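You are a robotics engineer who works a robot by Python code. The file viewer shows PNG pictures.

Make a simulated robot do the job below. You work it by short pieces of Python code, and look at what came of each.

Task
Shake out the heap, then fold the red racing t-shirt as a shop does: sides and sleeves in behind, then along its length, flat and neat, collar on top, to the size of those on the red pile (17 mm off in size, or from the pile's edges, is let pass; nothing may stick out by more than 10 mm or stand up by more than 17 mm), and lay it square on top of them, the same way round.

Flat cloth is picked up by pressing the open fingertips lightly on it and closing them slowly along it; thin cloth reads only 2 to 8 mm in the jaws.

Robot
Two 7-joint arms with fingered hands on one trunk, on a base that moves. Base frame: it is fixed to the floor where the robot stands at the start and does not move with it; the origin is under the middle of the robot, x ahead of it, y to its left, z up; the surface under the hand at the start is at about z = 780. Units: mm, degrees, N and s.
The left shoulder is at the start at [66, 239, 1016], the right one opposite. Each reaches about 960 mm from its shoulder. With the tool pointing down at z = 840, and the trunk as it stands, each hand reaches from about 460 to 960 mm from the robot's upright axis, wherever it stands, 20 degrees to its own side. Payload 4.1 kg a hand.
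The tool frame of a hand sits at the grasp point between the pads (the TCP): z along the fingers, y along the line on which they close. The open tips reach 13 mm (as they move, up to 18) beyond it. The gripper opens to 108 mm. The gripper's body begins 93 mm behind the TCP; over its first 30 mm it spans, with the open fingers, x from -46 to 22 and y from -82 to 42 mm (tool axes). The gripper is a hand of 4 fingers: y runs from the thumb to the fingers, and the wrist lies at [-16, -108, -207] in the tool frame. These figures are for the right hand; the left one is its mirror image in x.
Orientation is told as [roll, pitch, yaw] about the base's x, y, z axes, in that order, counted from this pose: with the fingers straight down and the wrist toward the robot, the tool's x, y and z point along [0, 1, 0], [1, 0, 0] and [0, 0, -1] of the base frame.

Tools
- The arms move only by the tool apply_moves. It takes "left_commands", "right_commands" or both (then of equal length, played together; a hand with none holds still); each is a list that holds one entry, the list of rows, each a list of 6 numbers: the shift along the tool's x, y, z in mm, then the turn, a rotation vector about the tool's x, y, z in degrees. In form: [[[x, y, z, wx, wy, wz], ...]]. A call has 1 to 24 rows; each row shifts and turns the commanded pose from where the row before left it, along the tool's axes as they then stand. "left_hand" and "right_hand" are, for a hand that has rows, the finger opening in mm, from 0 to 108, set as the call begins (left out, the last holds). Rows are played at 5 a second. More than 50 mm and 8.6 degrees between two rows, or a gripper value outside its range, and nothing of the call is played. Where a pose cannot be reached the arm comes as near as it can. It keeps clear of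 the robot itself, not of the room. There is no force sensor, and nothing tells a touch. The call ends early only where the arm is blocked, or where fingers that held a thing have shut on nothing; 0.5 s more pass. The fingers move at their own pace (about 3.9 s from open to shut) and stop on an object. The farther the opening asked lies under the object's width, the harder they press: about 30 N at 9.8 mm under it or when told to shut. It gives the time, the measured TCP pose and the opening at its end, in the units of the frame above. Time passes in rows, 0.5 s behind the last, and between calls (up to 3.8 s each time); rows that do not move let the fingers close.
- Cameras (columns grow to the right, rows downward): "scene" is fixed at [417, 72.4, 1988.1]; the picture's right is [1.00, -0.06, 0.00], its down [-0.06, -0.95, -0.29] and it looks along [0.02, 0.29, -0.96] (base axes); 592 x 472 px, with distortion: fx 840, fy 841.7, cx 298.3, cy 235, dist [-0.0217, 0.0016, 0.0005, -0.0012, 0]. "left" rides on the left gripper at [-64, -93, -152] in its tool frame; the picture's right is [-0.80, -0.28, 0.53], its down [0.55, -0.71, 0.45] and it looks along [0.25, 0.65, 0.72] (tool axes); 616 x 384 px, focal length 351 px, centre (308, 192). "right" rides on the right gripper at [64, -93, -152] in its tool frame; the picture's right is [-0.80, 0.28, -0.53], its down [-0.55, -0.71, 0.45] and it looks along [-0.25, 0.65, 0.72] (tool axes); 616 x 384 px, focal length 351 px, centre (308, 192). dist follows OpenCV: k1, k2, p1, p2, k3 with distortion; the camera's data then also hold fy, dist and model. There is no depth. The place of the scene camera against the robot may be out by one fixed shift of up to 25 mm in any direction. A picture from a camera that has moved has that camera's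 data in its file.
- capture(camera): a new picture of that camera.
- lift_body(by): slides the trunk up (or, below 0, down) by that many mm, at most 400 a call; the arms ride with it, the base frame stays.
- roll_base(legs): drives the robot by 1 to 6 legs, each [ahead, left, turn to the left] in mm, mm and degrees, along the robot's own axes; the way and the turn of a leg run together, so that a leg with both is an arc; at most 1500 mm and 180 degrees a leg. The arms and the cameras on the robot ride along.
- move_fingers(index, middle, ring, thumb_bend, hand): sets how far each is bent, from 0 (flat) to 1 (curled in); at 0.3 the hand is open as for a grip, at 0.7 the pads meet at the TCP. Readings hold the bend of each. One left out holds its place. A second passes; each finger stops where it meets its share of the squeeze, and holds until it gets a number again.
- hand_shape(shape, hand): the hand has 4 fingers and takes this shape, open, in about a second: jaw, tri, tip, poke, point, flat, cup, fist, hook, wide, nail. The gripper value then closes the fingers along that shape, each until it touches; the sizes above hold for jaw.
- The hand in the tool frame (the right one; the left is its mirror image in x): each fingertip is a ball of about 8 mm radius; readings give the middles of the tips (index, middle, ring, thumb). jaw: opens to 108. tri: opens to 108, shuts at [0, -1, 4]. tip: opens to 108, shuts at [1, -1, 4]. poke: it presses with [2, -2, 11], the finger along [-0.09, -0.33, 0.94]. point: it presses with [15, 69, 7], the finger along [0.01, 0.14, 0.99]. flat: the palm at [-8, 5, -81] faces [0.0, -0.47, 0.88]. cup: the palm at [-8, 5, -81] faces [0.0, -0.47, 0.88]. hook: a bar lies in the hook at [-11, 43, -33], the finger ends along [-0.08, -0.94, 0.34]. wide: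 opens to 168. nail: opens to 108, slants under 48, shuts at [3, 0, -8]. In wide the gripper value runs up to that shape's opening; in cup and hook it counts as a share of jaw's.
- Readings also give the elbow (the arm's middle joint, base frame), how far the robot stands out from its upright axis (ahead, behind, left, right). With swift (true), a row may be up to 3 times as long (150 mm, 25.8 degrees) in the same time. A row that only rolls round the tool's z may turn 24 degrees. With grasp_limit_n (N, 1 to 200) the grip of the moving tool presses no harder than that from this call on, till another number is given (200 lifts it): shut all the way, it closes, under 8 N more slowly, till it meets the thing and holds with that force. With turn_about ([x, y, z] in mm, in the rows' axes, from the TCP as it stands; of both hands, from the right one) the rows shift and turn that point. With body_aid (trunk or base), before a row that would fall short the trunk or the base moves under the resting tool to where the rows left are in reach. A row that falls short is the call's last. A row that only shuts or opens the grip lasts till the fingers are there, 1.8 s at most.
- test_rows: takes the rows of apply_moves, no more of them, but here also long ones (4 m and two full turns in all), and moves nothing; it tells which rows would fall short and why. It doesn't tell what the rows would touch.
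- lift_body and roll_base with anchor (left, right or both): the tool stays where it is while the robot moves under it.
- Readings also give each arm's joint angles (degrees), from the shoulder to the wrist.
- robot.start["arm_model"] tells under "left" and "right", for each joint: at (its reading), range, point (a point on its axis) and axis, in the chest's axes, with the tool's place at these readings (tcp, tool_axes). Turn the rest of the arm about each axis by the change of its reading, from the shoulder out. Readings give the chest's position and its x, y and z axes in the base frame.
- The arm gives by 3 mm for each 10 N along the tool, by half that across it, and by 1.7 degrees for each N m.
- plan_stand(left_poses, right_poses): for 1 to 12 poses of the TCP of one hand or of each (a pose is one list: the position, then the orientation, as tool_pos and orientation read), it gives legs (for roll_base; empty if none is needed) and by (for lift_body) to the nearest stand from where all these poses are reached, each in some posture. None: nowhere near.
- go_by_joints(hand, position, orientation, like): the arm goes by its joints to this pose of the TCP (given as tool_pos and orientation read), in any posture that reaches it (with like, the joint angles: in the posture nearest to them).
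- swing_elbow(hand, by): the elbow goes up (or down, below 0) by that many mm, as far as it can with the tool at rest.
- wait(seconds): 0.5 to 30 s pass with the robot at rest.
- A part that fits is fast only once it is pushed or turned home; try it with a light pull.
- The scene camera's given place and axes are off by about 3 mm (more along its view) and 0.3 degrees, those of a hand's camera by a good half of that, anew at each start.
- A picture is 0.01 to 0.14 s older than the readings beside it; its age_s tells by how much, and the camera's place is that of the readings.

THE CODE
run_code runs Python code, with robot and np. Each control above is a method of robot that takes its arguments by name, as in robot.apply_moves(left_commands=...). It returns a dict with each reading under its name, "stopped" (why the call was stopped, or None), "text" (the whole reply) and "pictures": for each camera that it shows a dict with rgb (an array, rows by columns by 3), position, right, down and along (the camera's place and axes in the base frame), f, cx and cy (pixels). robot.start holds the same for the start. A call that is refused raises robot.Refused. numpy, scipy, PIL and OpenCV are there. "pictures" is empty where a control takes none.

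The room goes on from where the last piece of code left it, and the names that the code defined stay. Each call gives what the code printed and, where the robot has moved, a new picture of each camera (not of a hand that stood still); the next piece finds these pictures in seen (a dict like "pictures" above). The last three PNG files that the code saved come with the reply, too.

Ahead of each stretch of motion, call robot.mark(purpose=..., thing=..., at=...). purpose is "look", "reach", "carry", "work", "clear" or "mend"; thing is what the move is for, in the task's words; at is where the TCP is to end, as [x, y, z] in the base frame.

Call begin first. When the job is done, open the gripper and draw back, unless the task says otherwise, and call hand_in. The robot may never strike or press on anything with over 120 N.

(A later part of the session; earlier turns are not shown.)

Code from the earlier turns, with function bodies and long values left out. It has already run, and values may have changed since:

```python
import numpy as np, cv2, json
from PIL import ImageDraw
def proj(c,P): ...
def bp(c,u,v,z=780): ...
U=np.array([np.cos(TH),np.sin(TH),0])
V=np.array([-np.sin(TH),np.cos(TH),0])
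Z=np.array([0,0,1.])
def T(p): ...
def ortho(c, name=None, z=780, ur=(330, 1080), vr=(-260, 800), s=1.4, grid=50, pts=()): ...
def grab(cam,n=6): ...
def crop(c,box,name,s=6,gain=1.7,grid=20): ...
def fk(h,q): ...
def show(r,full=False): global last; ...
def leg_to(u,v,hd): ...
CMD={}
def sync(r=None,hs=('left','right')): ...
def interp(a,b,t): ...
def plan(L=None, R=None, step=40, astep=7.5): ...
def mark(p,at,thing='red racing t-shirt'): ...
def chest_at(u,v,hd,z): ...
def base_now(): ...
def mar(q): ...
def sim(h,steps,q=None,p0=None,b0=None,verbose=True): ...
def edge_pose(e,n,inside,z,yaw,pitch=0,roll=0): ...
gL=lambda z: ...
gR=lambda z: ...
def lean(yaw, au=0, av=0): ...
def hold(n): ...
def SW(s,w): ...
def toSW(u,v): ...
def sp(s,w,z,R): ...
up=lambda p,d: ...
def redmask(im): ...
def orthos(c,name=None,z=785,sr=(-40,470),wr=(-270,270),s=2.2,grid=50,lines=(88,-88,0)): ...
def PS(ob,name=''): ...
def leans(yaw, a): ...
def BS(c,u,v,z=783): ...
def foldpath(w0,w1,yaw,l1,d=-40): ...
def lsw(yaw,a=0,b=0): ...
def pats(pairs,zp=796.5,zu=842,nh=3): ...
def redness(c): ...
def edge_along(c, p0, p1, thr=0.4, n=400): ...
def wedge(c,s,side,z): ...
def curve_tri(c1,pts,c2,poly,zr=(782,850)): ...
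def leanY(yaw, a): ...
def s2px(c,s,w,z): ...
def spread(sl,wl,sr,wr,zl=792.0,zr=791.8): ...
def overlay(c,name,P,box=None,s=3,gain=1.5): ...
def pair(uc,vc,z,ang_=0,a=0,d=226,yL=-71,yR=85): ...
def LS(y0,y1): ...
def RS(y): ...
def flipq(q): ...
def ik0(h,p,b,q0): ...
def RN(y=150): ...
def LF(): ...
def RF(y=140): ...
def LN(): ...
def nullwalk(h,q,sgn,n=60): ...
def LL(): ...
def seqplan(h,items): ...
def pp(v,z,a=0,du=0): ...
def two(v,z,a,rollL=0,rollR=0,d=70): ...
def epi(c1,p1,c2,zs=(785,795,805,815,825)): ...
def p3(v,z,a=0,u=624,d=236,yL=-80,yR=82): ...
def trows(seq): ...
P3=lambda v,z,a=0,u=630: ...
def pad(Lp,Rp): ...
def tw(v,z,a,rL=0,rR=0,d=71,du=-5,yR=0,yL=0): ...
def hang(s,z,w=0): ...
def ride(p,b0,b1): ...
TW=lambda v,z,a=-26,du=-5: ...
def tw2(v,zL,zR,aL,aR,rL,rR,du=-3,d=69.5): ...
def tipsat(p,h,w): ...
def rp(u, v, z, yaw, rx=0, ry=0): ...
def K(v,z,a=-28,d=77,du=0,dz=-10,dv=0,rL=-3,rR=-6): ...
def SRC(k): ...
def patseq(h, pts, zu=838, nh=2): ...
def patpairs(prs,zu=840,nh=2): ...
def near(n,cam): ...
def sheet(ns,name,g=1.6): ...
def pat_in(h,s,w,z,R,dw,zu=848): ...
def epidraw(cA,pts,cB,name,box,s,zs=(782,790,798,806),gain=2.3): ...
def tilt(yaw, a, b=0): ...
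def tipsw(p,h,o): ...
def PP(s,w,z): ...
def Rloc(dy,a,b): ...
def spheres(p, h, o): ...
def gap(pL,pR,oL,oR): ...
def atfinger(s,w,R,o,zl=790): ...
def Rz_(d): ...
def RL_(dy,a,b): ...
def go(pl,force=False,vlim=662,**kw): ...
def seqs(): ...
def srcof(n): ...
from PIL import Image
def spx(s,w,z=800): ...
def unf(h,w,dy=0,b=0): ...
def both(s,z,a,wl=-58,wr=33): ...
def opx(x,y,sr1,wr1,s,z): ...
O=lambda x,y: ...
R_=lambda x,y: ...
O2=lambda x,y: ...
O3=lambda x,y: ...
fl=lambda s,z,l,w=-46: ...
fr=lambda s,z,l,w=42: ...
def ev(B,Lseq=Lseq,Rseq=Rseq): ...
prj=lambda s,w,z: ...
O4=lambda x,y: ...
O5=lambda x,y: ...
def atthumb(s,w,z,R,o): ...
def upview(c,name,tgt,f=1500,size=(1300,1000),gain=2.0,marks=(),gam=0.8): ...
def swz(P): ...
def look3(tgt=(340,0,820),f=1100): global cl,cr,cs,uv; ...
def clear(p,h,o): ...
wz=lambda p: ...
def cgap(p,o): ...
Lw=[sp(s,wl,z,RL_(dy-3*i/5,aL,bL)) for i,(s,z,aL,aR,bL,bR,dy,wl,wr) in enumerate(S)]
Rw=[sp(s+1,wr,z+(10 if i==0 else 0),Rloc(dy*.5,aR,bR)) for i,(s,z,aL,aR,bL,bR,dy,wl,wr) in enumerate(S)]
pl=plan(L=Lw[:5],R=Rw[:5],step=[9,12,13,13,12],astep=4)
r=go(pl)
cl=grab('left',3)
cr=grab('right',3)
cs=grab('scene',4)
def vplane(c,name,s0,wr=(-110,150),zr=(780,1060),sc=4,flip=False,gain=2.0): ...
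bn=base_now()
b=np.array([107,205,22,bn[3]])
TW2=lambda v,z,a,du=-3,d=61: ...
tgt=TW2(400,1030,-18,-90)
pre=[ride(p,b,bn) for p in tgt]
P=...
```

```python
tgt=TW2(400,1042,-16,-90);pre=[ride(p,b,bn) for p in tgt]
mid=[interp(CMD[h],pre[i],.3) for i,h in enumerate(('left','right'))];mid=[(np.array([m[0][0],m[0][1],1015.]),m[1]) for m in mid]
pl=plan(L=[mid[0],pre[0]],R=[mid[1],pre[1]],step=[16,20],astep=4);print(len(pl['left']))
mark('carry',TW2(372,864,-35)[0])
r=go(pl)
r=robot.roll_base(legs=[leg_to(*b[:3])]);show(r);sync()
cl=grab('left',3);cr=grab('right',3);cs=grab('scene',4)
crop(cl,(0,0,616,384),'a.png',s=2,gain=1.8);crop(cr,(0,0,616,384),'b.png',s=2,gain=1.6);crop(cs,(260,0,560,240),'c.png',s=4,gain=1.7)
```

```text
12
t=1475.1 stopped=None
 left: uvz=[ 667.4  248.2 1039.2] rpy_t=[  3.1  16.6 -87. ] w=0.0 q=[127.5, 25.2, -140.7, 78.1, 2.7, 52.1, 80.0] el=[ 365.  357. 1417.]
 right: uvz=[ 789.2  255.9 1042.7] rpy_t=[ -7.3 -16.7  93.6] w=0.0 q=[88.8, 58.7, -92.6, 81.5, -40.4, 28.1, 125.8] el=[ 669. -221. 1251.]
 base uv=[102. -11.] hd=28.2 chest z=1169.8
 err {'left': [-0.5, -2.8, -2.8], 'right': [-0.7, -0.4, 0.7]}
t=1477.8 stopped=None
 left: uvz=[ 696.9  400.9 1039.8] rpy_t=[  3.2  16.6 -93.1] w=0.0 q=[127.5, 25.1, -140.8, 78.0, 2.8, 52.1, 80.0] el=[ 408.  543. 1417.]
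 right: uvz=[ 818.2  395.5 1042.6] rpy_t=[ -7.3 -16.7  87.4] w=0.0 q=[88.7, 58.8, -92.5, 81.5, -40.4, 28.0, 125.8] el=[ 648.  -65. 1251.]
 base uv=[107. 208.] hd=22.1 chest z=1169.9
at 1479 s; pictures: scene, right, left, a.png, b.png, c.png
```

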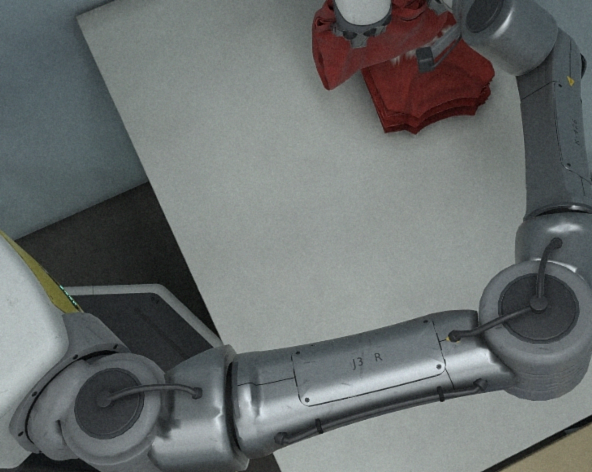

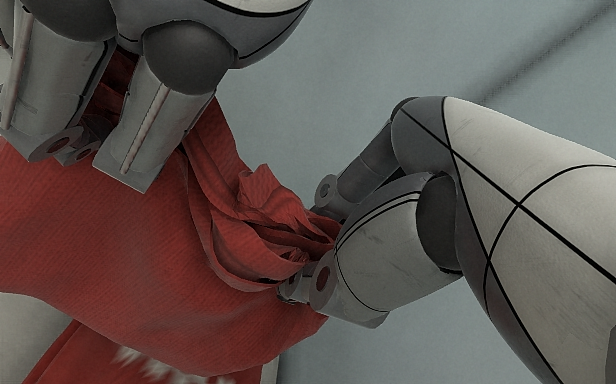

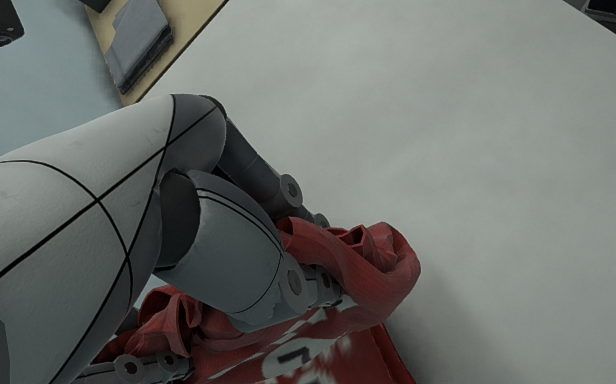

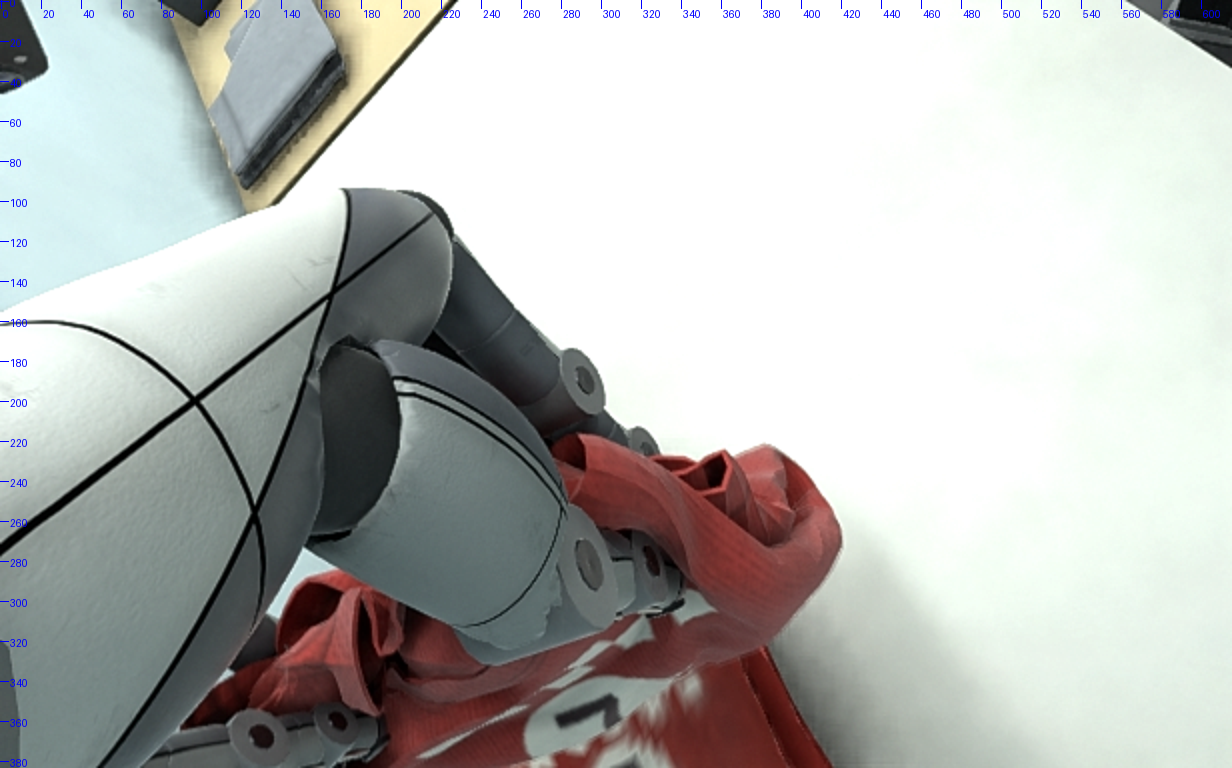

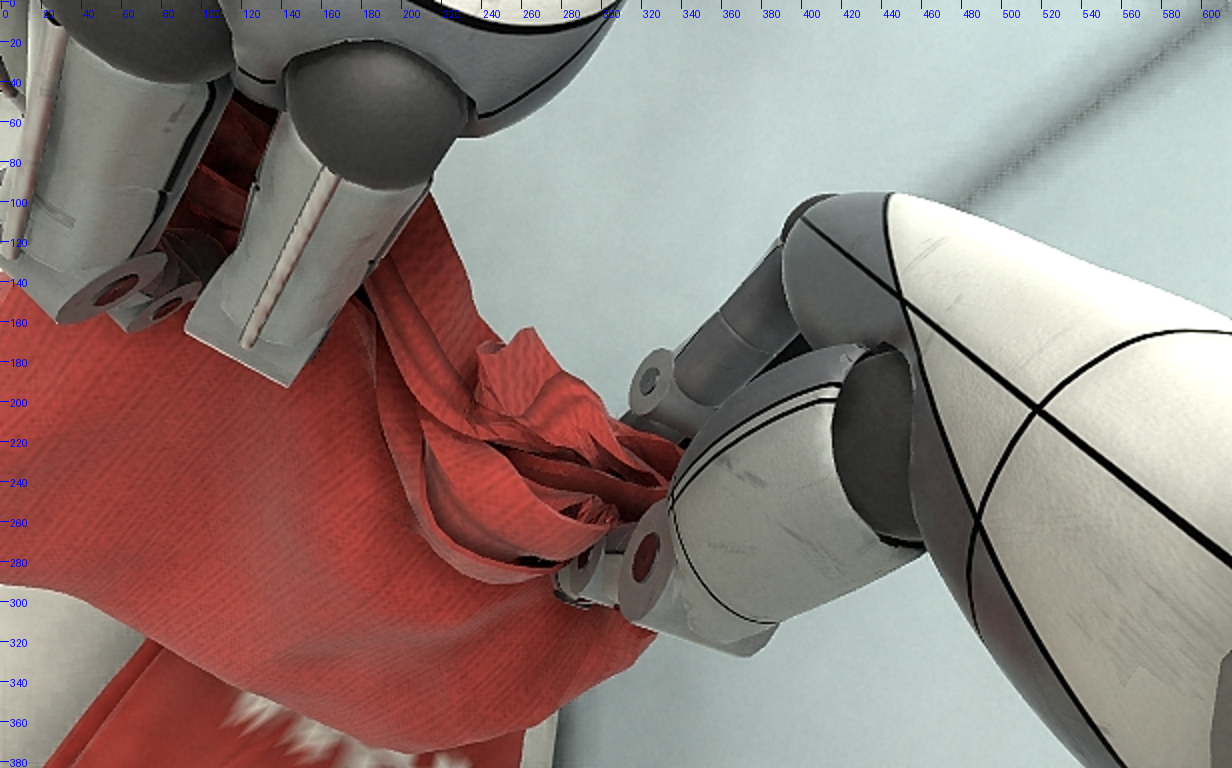

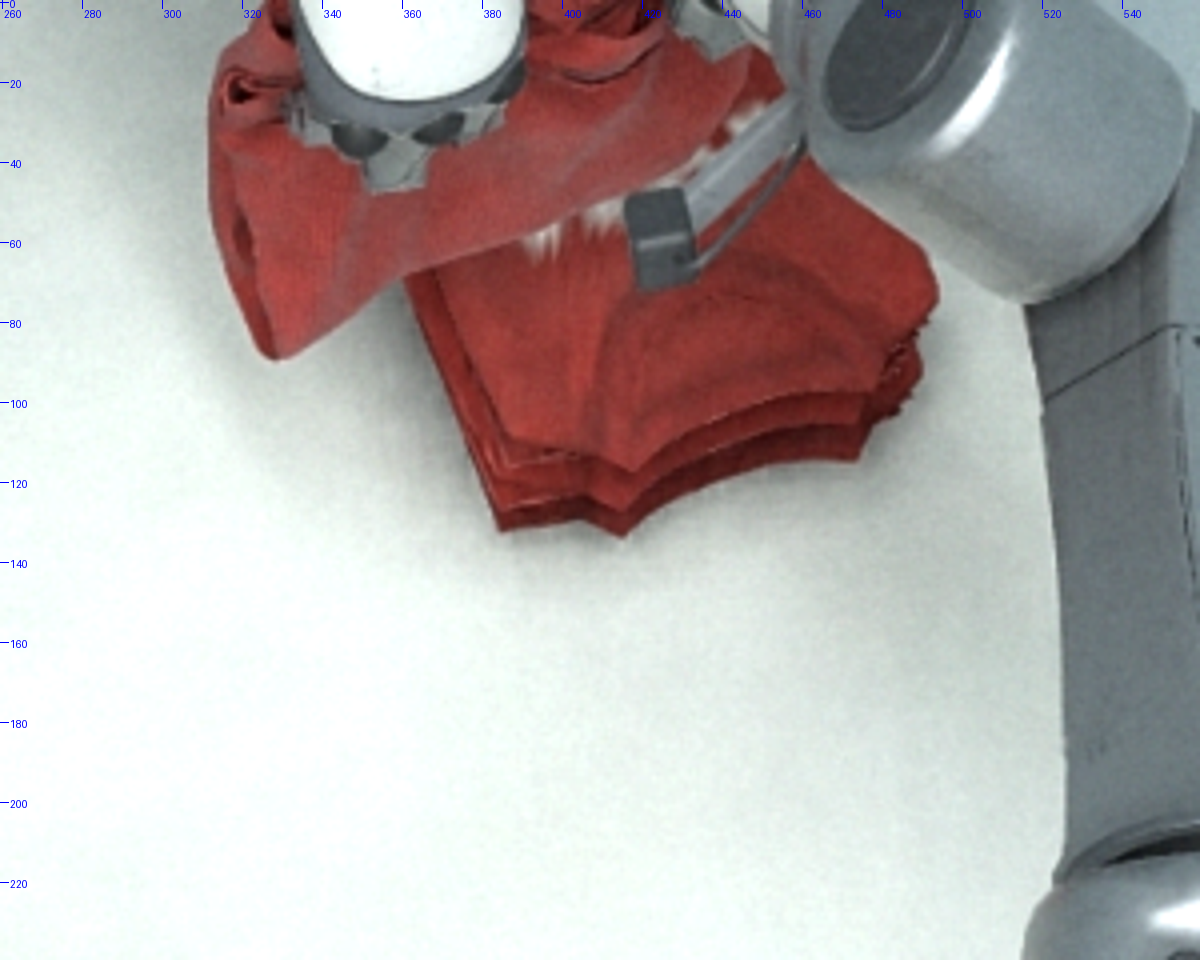

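```python
for ob in [[(cs,328,89),(cl,383,222)],[(cs,328,89),(cl,390,224)],[(cs,318,22),(cl,362,225)]]: PS(ob)
for z in (880,890,900): print(z,[T(bp(cr,*p,z)).round(0)[:2].tolist() for p in [(0,290),(30,294),(85,330),(160,360),(210,376),(270,360)]],[T(bp(cl,*p,z)).round(0)[:2].tolist() for p in [(420,272),(385,320),(340,335)]])
P=[TW2(490,1040,-20,-25),TW2(582,1018,-24),TW2(582,965,-26),TW2(540,945,-27),TW2(490,922,-28),TW2(440,895,-31),TW2(405,877,-34),TW2(372,864,-35),TW2(285,866,-35)]
trows(P)
for i,h in enumerate(('left','right')): sim(h,[(p[i],None) for p in P])
```

```text
[375.7 179. ] [671.4 372.8 922. ] [[1.6, -0.6], [2.6, -1.3]]
 [378.6 179.4] [670.8 375.7 915.7] [[0.2, -0.0], [0.2, -0.1]]
 [407.7 182.6] [ 663.1  404.  1054.8] [[-1.5, 0.7], [-3.9, 2.2]]
880 [[706.0, 400.0], [721.0, 405.0], [762.0, 398.0], [820.0, 400.0], [864.0, 405.0], [921.0, 441.0]] [[680.0, 417.0], [731.0, 434.0], [777.0, 424.0]]
890 [[706.0, 395.0], [721.0, 400.0], [761.0, 394.0], [817.0, 396.0], [859.0, 400.0], [914.0, 435.0]] [[678.0, 418.0], [728.0, 435.0], [772.0, 425.0]]
900 [[707.0, 390.0], [721.0, 395.0], [760.0, 389.0], [813.0, 391.0], [854.0, 395.0], [907.0, 429.0]] [[677.0, 419.0], [724.0, 435.0], [768.0, 425.0]]
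left hand would fall short: row 9 (row 9: the arm would meet the robot's body; short by 15.0 mm and 0.0 degrees; the last pose is in reach with the trunk moved by 50.0 mm; with body_aid the robot looks for a place from which the rows are in reach)
left fingertips at the last pose, as now bent (base frame): [[603.0, 559.0, 862.0], [619.0, 563.0, 860.0], [639.0, 570.0, 867.0], [607.0, 575.0, 872.0]]
right fingertips at the last pose, as now bent (base frame): [[717.0, 602.0, 863.0], [736.0, 610.0, 865.0], [754.0, 608.0, 868.0], [732.0, 591.0, 855.0]]
  l [ 769.  494. 1040.] q [ 116.   20. -147.   49.    4.   70.   74.] el [ 447.  550. 1342.] vmax 550 marg 0 err 0.0
  l [ 797.  586. 1018.] q [ 101.   17. -147.   17.   -2.   86.   70.] el [ 468.  571. 1238.] vmax 571 marg 0 err 0.0
  l [797. 586. 965.] q [ 100.   17. -147.   23.   -5.   79.   71.] el [ 469.  573. 1228.] vmax 573 marg 0 err 0.0
  l [794. 544. 945.] q [ 103.   16. -145.   32.   -7.   71.   75.] el [ 471.  557. 1245.] vmax 557 marg 2 err 0.0
  l [791. 494. 922.] q [ 104.   12. -144.   37.   -8.   66.   79.] el [ 477.  533. 1248.] vmax 533 marg 3 err 0.0
  l [788. 444. 895.] q [ 105.    6. -146.   37.   -9.   63.   85.] el [ 483.  497. 1237.] vmax 497 marg 1 err 0.0
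  l [785. 409. 877.] q [ 104.    1. -147.   35.  -10.   63.   89.] el [ 487.  467. 1221.] vmax 467 marg 0 err 0.0
  l [783. 376. 864.] q [ 103.   -3. -147.   31.  -12.   64.   93.] el [ 488.  444. 1204.] vmax 444 marg 0 err 0.0
  l [778. 289. 866.] q [  98.  -13. -147.   14.  -13.   73.   98.] el [ 479.  387. 1154.] vmax 417 marg 0 err 0.0
  r [ 891.  486. 1040.] q [ 85.  39. -87.  50. -31.  38. 112.] el [ 662.   54. 1197.] vmax 54 marg 48 err 0.0
  r [ 919.  578. 1018.] q [  92.   14. -142.   18.   45.   47.   87.] el [ 621.  201. 1169.] vmax 201 marg 5 err 0.5
  r [919. 578. 965.] q [  88.   13. -147.   20.   57.   45.   77.] el [ 617.  202. 1141.] vmax 202 marg 0 err 1.4
  r [916. 536. 945.] q [  92.   24. -134.   45.   57.   36.   59.] el [ 643.  149. 1192.] vmax 149 marg 13 err 0.0
  r [913. 486. 922.] q [  90.   32. -128.   57.   58.   33.   48.] el [ 656.   96. 1197.] vmax 96 marg 19 err 0.0
  r [910. 436. 895.] q [  86.   39. -123.   63.   58.   34.   39.] el [ 662.   47. 1182.] vmax 47 marg 24 err 0.0
  r [907. 401. 877.] q [  82.   43. -121.   66.   59.   37.   34.] el [ 662.   16. 1166.] vmax 16 marg 26 err 0.0
  r [905. 368. 864.] q [  80.   46. -121.   67.   58.   40.   32.] el [ 661.   -8. 1160.] vmax -8 marg 26 err 0.0
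  r [900. 281. 866.] q [  79.   55. -123.   74.   55.   44.   30.] el [ 651.  -70. 1177.] vmax -41 marg 24 err 0.0
at 1479 s; pictures: scene
```

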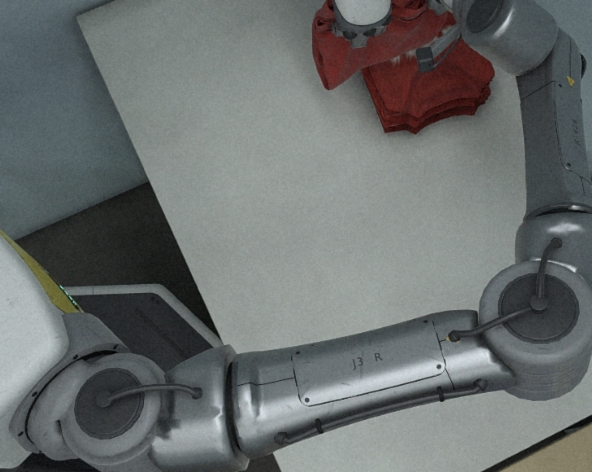

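```python
P=[TW2(490,1040,-25,-25),TW2(572,1018,-32),TW2(575,968,-32),TW2(538,948,-32),TW2(495,926,-32)]
trows(P)
for i,h in enumerate(('left','right')): sim(h,[(p[i],None) for p in P])
pl=plan(L=[p[0] for p in P],R=[p[1] for p in P],step=[22,18,13,11,11],astep=4);print(len(pl['left']))
mark('carry',TW2(372,864,-35)[0])
r=go(pl)
cl=grab('left',3);cr=grab('right',3);cs=grab('scene',4)
crop(cl,(0,0,616,384),'a.png',s=2,gain=1.8);crop(cr,(0,0,616,384),'b.png',s=2,gain=1.6);crop(cs,(280,0,540,180),'c.png',s=4.5,gain=1.7)
```

```text
every row is in reach
left fingertips at the last pose, as now bent (base frame): [[537.0, 759.0, 921.0], [553.0, 762.0, 920.0], [573.0, 769.0, 927.0], [541.0, 775.0, 931.0]]
right fingertips at the last pose, as now bent (base frame): [[651.0, 801.0, 923.0], [670.0, 810.0, 924.0], [688.0, 807.0, 928.0], [666.0, 790.0, 916.0]]
  l [ 769.  494. 1040.] q [ 117.   19. -147.   48.   -1.   70.   77.] el [ 448.  539. 1346.] vmax 539 marg 0 err 0.0
  l [ 796.  576. 1018.] q [ 106.   17. -147.   26.   -9.   80.   75.] el [ 467.  556. 1271.] vmax 556 marg 0 err 0.0
  l [796. 579. 968.] q [ 103.   16. -147.   28.  -10.   75.   75.] el [ 470.  560. 1248.] vmax 560 marg 0 err 0.0
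  l [794. 542. 948.] q [ 104.   14. -146.   33.  -11.   70.   78.] el [ 473.  545. 1253.] vmax 545 marg 1 err 0.0
  l [791. 499. 926.] q [ 105.   11. -145.   36.  -11.   67.   82.] el [ 478.  525. 1251.] vmax 525 marg 2 err 0.0
  r [ 891.  486. 1040.] q [ 81.  40. -82.  52. -29.  35. 108.] el [ 663.   41. 1177.] vmax 41 marg 50 err 0.0
  r [ 918.  568. 1018.] q [ 81.  18. -79.  18. -16.  45.  90.] el [ 629.  173. 1129.] vmax 173 marg 16 err 0.0
  r [918. 571. 968.] q [  80.   14. -104.   14.   16.   46.   80.] el [ 616.  190. 1105.] vmax 190 marg 12 err 0.2
  r [916. 534. 948.] q [ 78.  26. -96.  36.  11.  36.  75.] el [ 646.  116. 1117.] vmax 116 marg 34 err 0.0
  r [913. 491. 926.] q [ 74.  33. -93.  46.   9.  33.  72.] el [ 653.   66. 1110.] vmax 66 marg 44 err 0.0
24
t=1484.8 stopped=None
 left: uvz=[791.2 501.  926.4] rpy_t=[  2.2  32.3 -93.3] w=0.0 q=[100.7, 15.9, -123.1, 35.6, -36.0, 70.1, 89.0] el=[ 474.  553. 1237.]
 right: uvz=[913.8 491.6 925.8] rpy_t=[ -6.9 -32.1  88.3] w=0.0 q=[67.9, 30.9, -70.8, 41.2, -23.0, 36.6, 86.5] el=[ 644.   64. 1075.]
 base uv=[107. 208.] hd=22.1 chest z=1170.2
 err {'left': [-0.1, 2.0, 0.4], 'right': [0.5, 0.5, -0.2]}
at 1485 s; pictures: scene, right, left, a.png, b.png, c.png
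```

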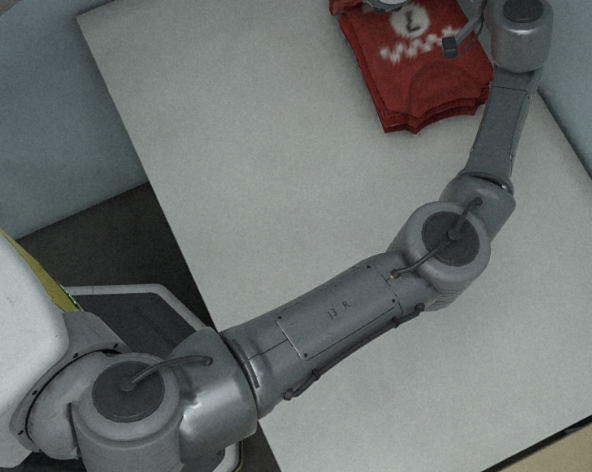

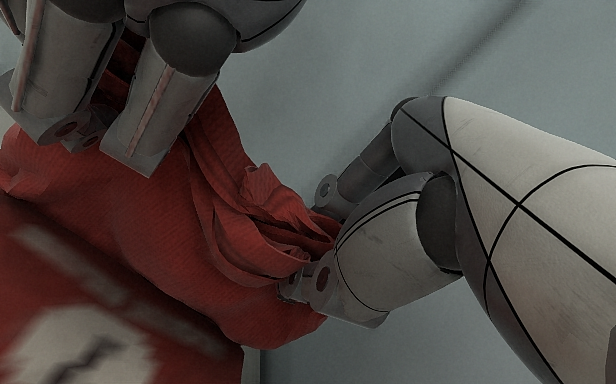

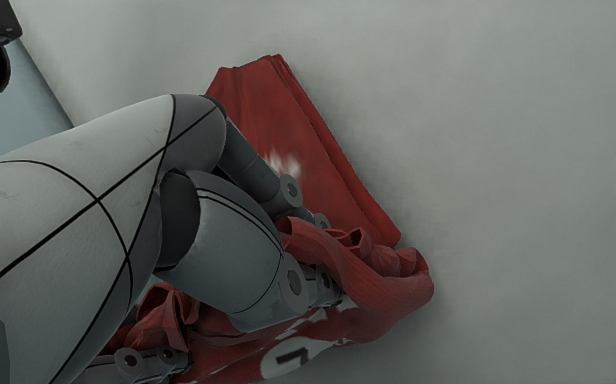

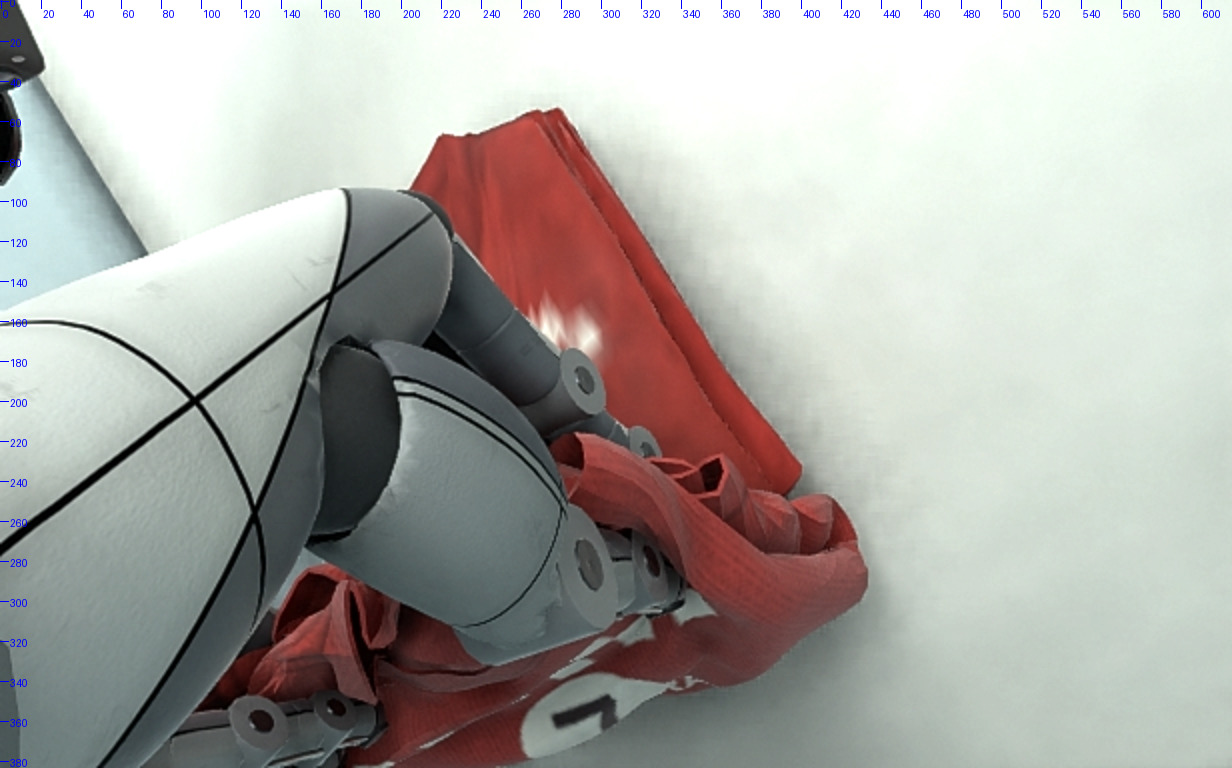

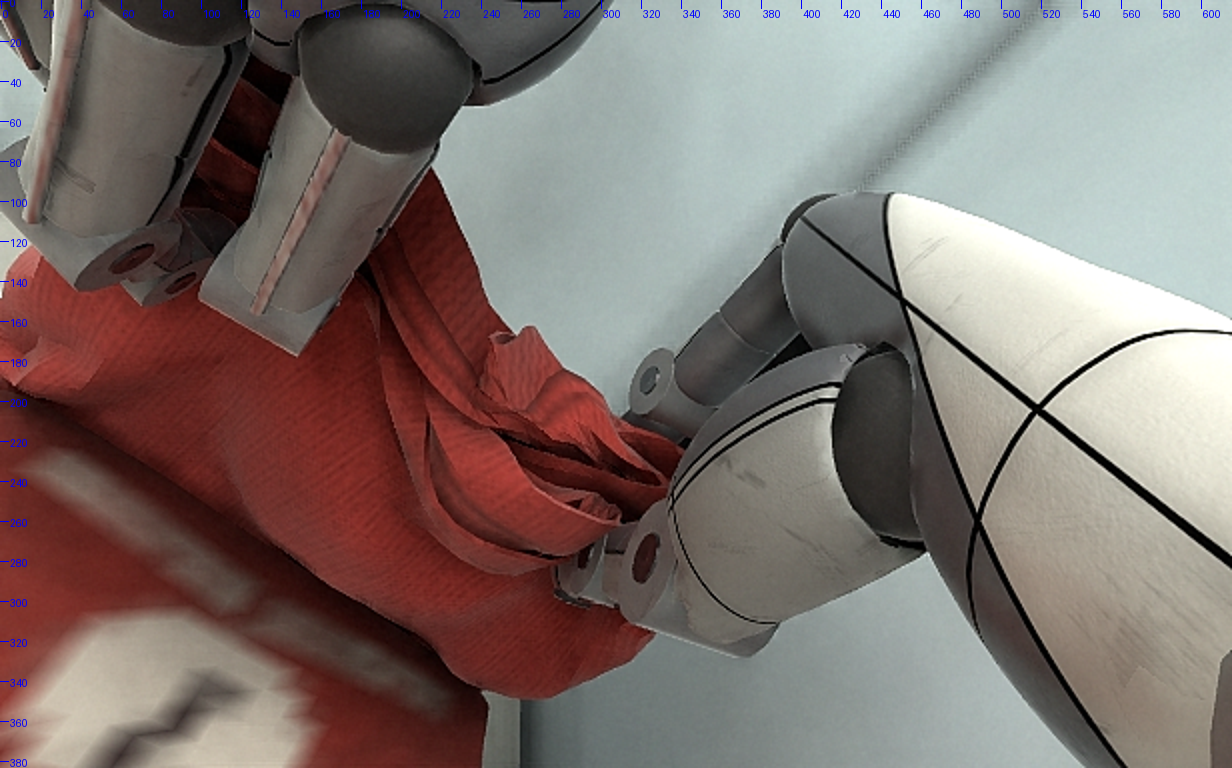

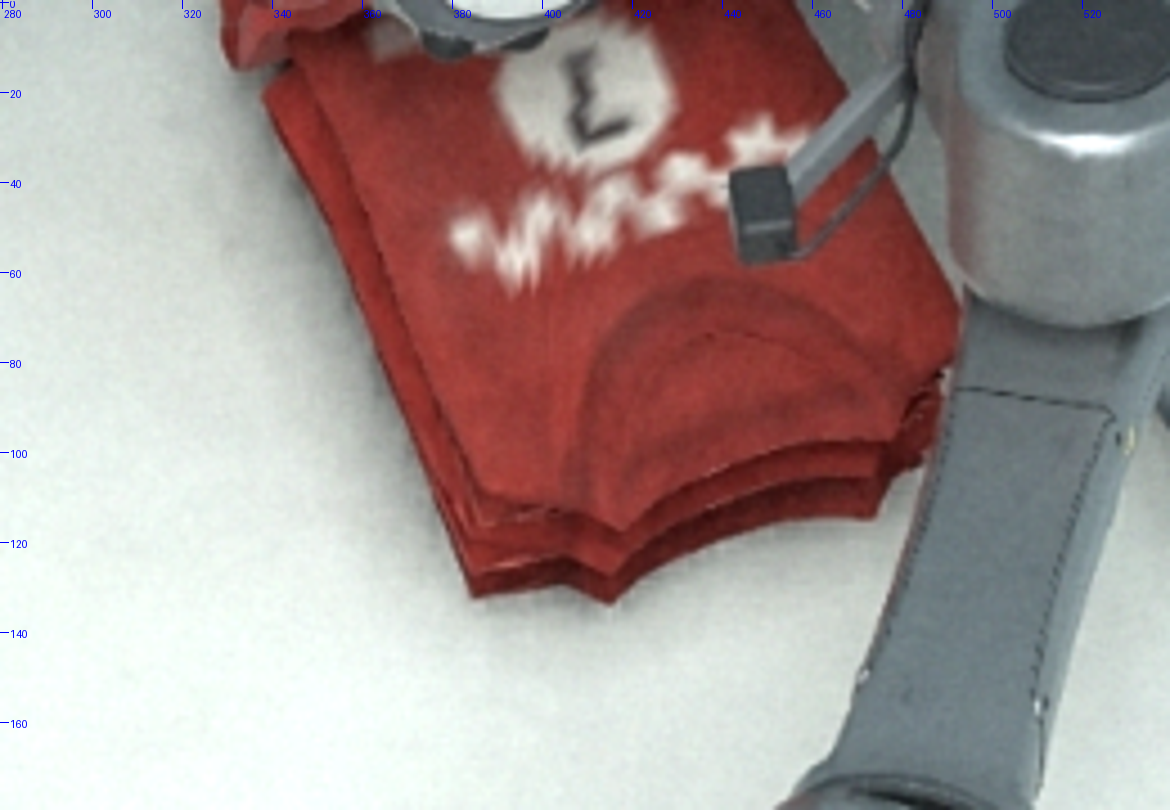

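```python
def BT(c,x,y,z): return T(bp(c,x,y,z)).round(0)[:2].tolist()
for z in (800,815,830,845): print(z,'scene',BT(cs,330,12,z),BT(cs,328,2,z),BT(cs,338,21,z),'left',BT(cl,433,292,z),BT(cl,420,250,z),BT(cl,400,235,z),BT(cl,370,340,z),'right',BT(cr,243,350,z),BT(cr,270,349,z),BT(cr,325,318,z))
def vplaneT(c,name,v0,ur=(720,1000),zr=(780,1000),sc=4,gain=2.0):
    us=np.arange(ur[0],ur[1],1/sc);zs=np.arange(zr[1],zr[0],-1/sc)
    Ug,Zg=np.meshgrid(us,zs);P=Ug[...,None]*U+v0*V+Zg[...,None]*Z
    px=proj(c,P.reshape(-1,3)).reshape(*Ug.shape,2).astype(np.float32)
    raw=cv2.remap(c['rgb'],px[...,0],px[...,1],cv2.INTER_CUBIC)
    I=Image.fromarray(np.clip(raw*gain,0,255).astype(np.uint8));d=ImageDraw.Draw(I,'RGBA')
    for u in range(ur[0],ur[1],20):
        x=(u-ur[0])*sc;d.line([(x,0),(x,I.height)],fill=(0,255,255,50));d.text((x+2,2),str(u),fill=(0,0,255))
    for z in range(zr[0],zr[1],20):
        y=(zr[1]-z)*sc;d.line([(0,y),(I.width,y)],fill=(0,255,255,50));d.text((2,y),str(z),fill=(0,0,255))
    I.save(name)
vplaneT(cr,'a.png',525)
ortho(cl,'b.png',z=836,ur=(700,1000),vr=(280,660),s=3,grid=20)
print(T(cl['position']),T(cr['position']));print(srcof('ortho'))
```

```text
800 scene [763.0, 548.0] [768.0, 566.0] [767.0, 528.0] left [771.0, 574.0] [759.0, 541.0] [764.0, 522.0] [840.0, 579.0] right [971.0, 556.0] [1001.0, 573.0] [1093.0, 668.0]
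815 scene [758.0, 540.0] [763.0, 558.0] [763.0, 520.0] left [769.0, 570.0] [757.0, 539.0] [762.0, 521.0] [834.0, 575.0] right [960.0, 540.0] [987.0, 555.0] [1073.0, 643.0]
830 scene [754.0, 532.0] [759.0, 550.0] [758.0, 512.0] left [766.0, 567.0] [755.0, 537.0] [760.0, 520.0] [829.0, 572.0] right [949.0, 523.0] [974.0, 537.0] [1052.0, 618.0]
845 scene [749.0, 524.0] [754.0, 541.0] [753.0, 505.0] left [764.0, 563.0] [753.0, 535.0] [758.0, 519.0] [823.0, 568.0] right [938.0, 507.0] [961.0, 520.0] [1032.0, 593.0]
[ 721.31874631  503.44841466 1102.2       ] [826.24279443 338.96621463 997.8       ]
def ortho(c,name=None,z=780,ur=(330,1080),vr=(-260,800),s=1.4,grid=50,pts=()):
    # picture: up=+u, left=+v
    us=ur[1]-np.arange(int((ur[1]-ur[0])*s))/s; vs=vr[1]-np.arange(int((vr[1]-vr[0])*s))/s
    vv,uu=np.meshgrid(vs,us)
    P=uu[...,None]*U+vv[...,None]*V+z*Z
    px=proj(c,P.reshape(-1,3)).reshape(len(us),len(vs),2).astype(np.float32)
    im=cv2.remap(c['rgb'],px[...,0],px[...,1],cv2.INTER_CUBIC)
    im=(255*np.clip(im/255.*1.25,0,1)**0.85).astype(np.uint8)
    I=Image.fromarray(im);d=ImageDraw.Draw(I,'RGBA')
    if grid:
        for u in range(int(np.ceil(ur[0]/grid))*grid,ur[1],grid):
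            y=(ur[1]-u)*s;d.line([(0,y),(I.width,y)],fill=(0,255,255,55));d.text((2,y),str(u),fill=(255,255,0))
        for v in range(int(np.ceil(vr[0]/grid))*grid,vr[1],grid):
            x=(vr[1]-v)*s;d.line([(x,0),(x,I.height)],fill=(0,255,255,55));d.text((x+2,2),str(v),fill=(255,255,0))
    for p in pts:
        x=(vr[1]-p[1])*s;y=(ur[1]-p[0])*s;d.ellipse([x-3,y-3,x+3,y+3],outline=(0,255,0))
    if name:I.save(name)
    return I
at 1485 s; pictures: a.png, b.png
```

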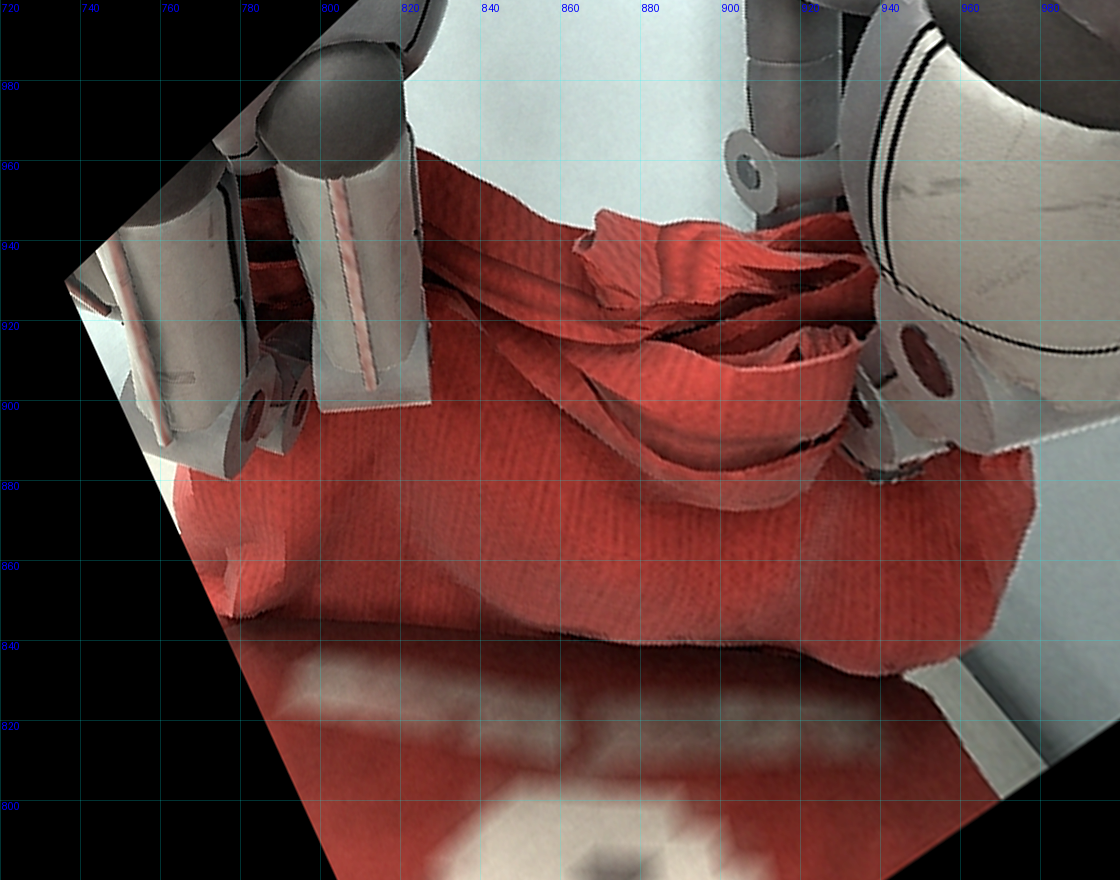

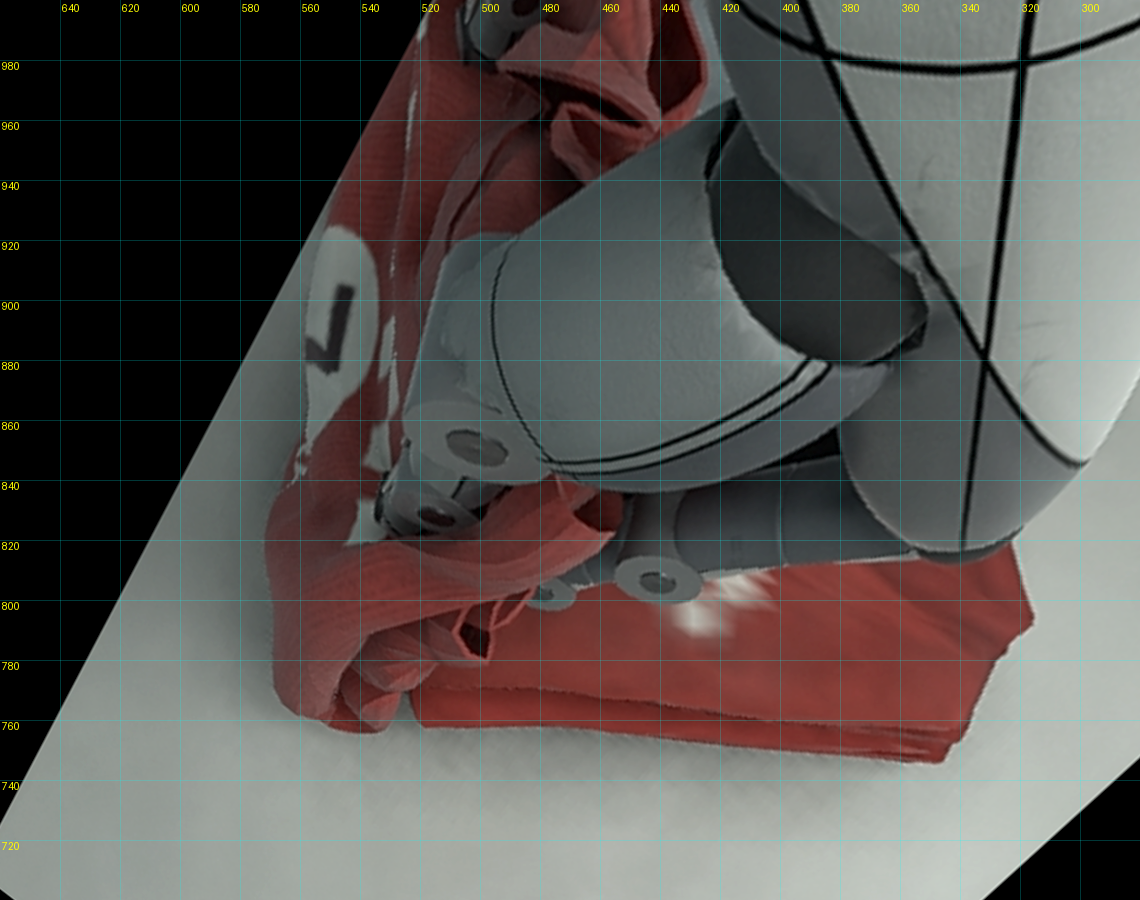

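```python
P=[TW2(452,903,-33,-2,60),TW2(418,884,-34,-1,59),TW2(392,872,-35,-1,59)]
trows(P)
pl=plan(L=[p[0] for p in P],R=[p[1] for p in P],step=[11,10,8],astep=4);print(len(pl['left']))
mark('carry',TW2(372,864,-35)[0])
r=go(pl)
def lookp(z=855):
    global cl,cr,cs
    cl=grab('left',4);cr=grab('right',4);cs=grab('scene',6)
    ortho(cl,'a.png',z=z,ur=(720,990),vr=(260,600),s=3.4,grid=20)
    crop(cr,(0,0,450,384),'b.png',s=2.6,gain=1.6)
    ortho(cs,'c.png',z=z,ur=(720,990),vr=(260,600),s=3.4,grid=20)
lookp()
```

```text
every row is in reach
left fingertips at the last pose, as now bent (base frame): [[573.0, 662.0, 868.0], [589.0, 666.0, 866.0], [609.0, 672.0, 874.0], [577.0, 678.0, 878.0]]
right fingertips at the last pose, as now bent (base frame): [[684.0, 703.0, 869.0], [702.0, 712.0, 871.0], [720.0, 709.0, 874.0], [698.0, 693.0, 862.0]]
13
t=1487.9 stopped=None
 left: uvz=[787.8 397.6 871.8] rpy_t=[  2.3  35.1 -93.1] w=0.0 q=[99.1, 3.8, -124.5, 31.4, -37.8, 67.1, 97.8] el=[ 488.  481. 1199.]
 right: uvz=[906.9 388.  871.6] rpy_t=[ -7.  -35.5  88.5] w=0.0 q=[55.0, 40.1, -63.0, 52.0, -21.6, 38.2, 77.1] el=[ 626.  -28. 1028.]
 base uv=[107. 208.] hd=22.1 chest z=1170.3
 err {'left': [-0.8, 1.8, -0.2], 'right': [0.3, -0.2, -0.4]}
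at 1488 s; pictures: scene, right, left, a.png, b.png, c.png
```

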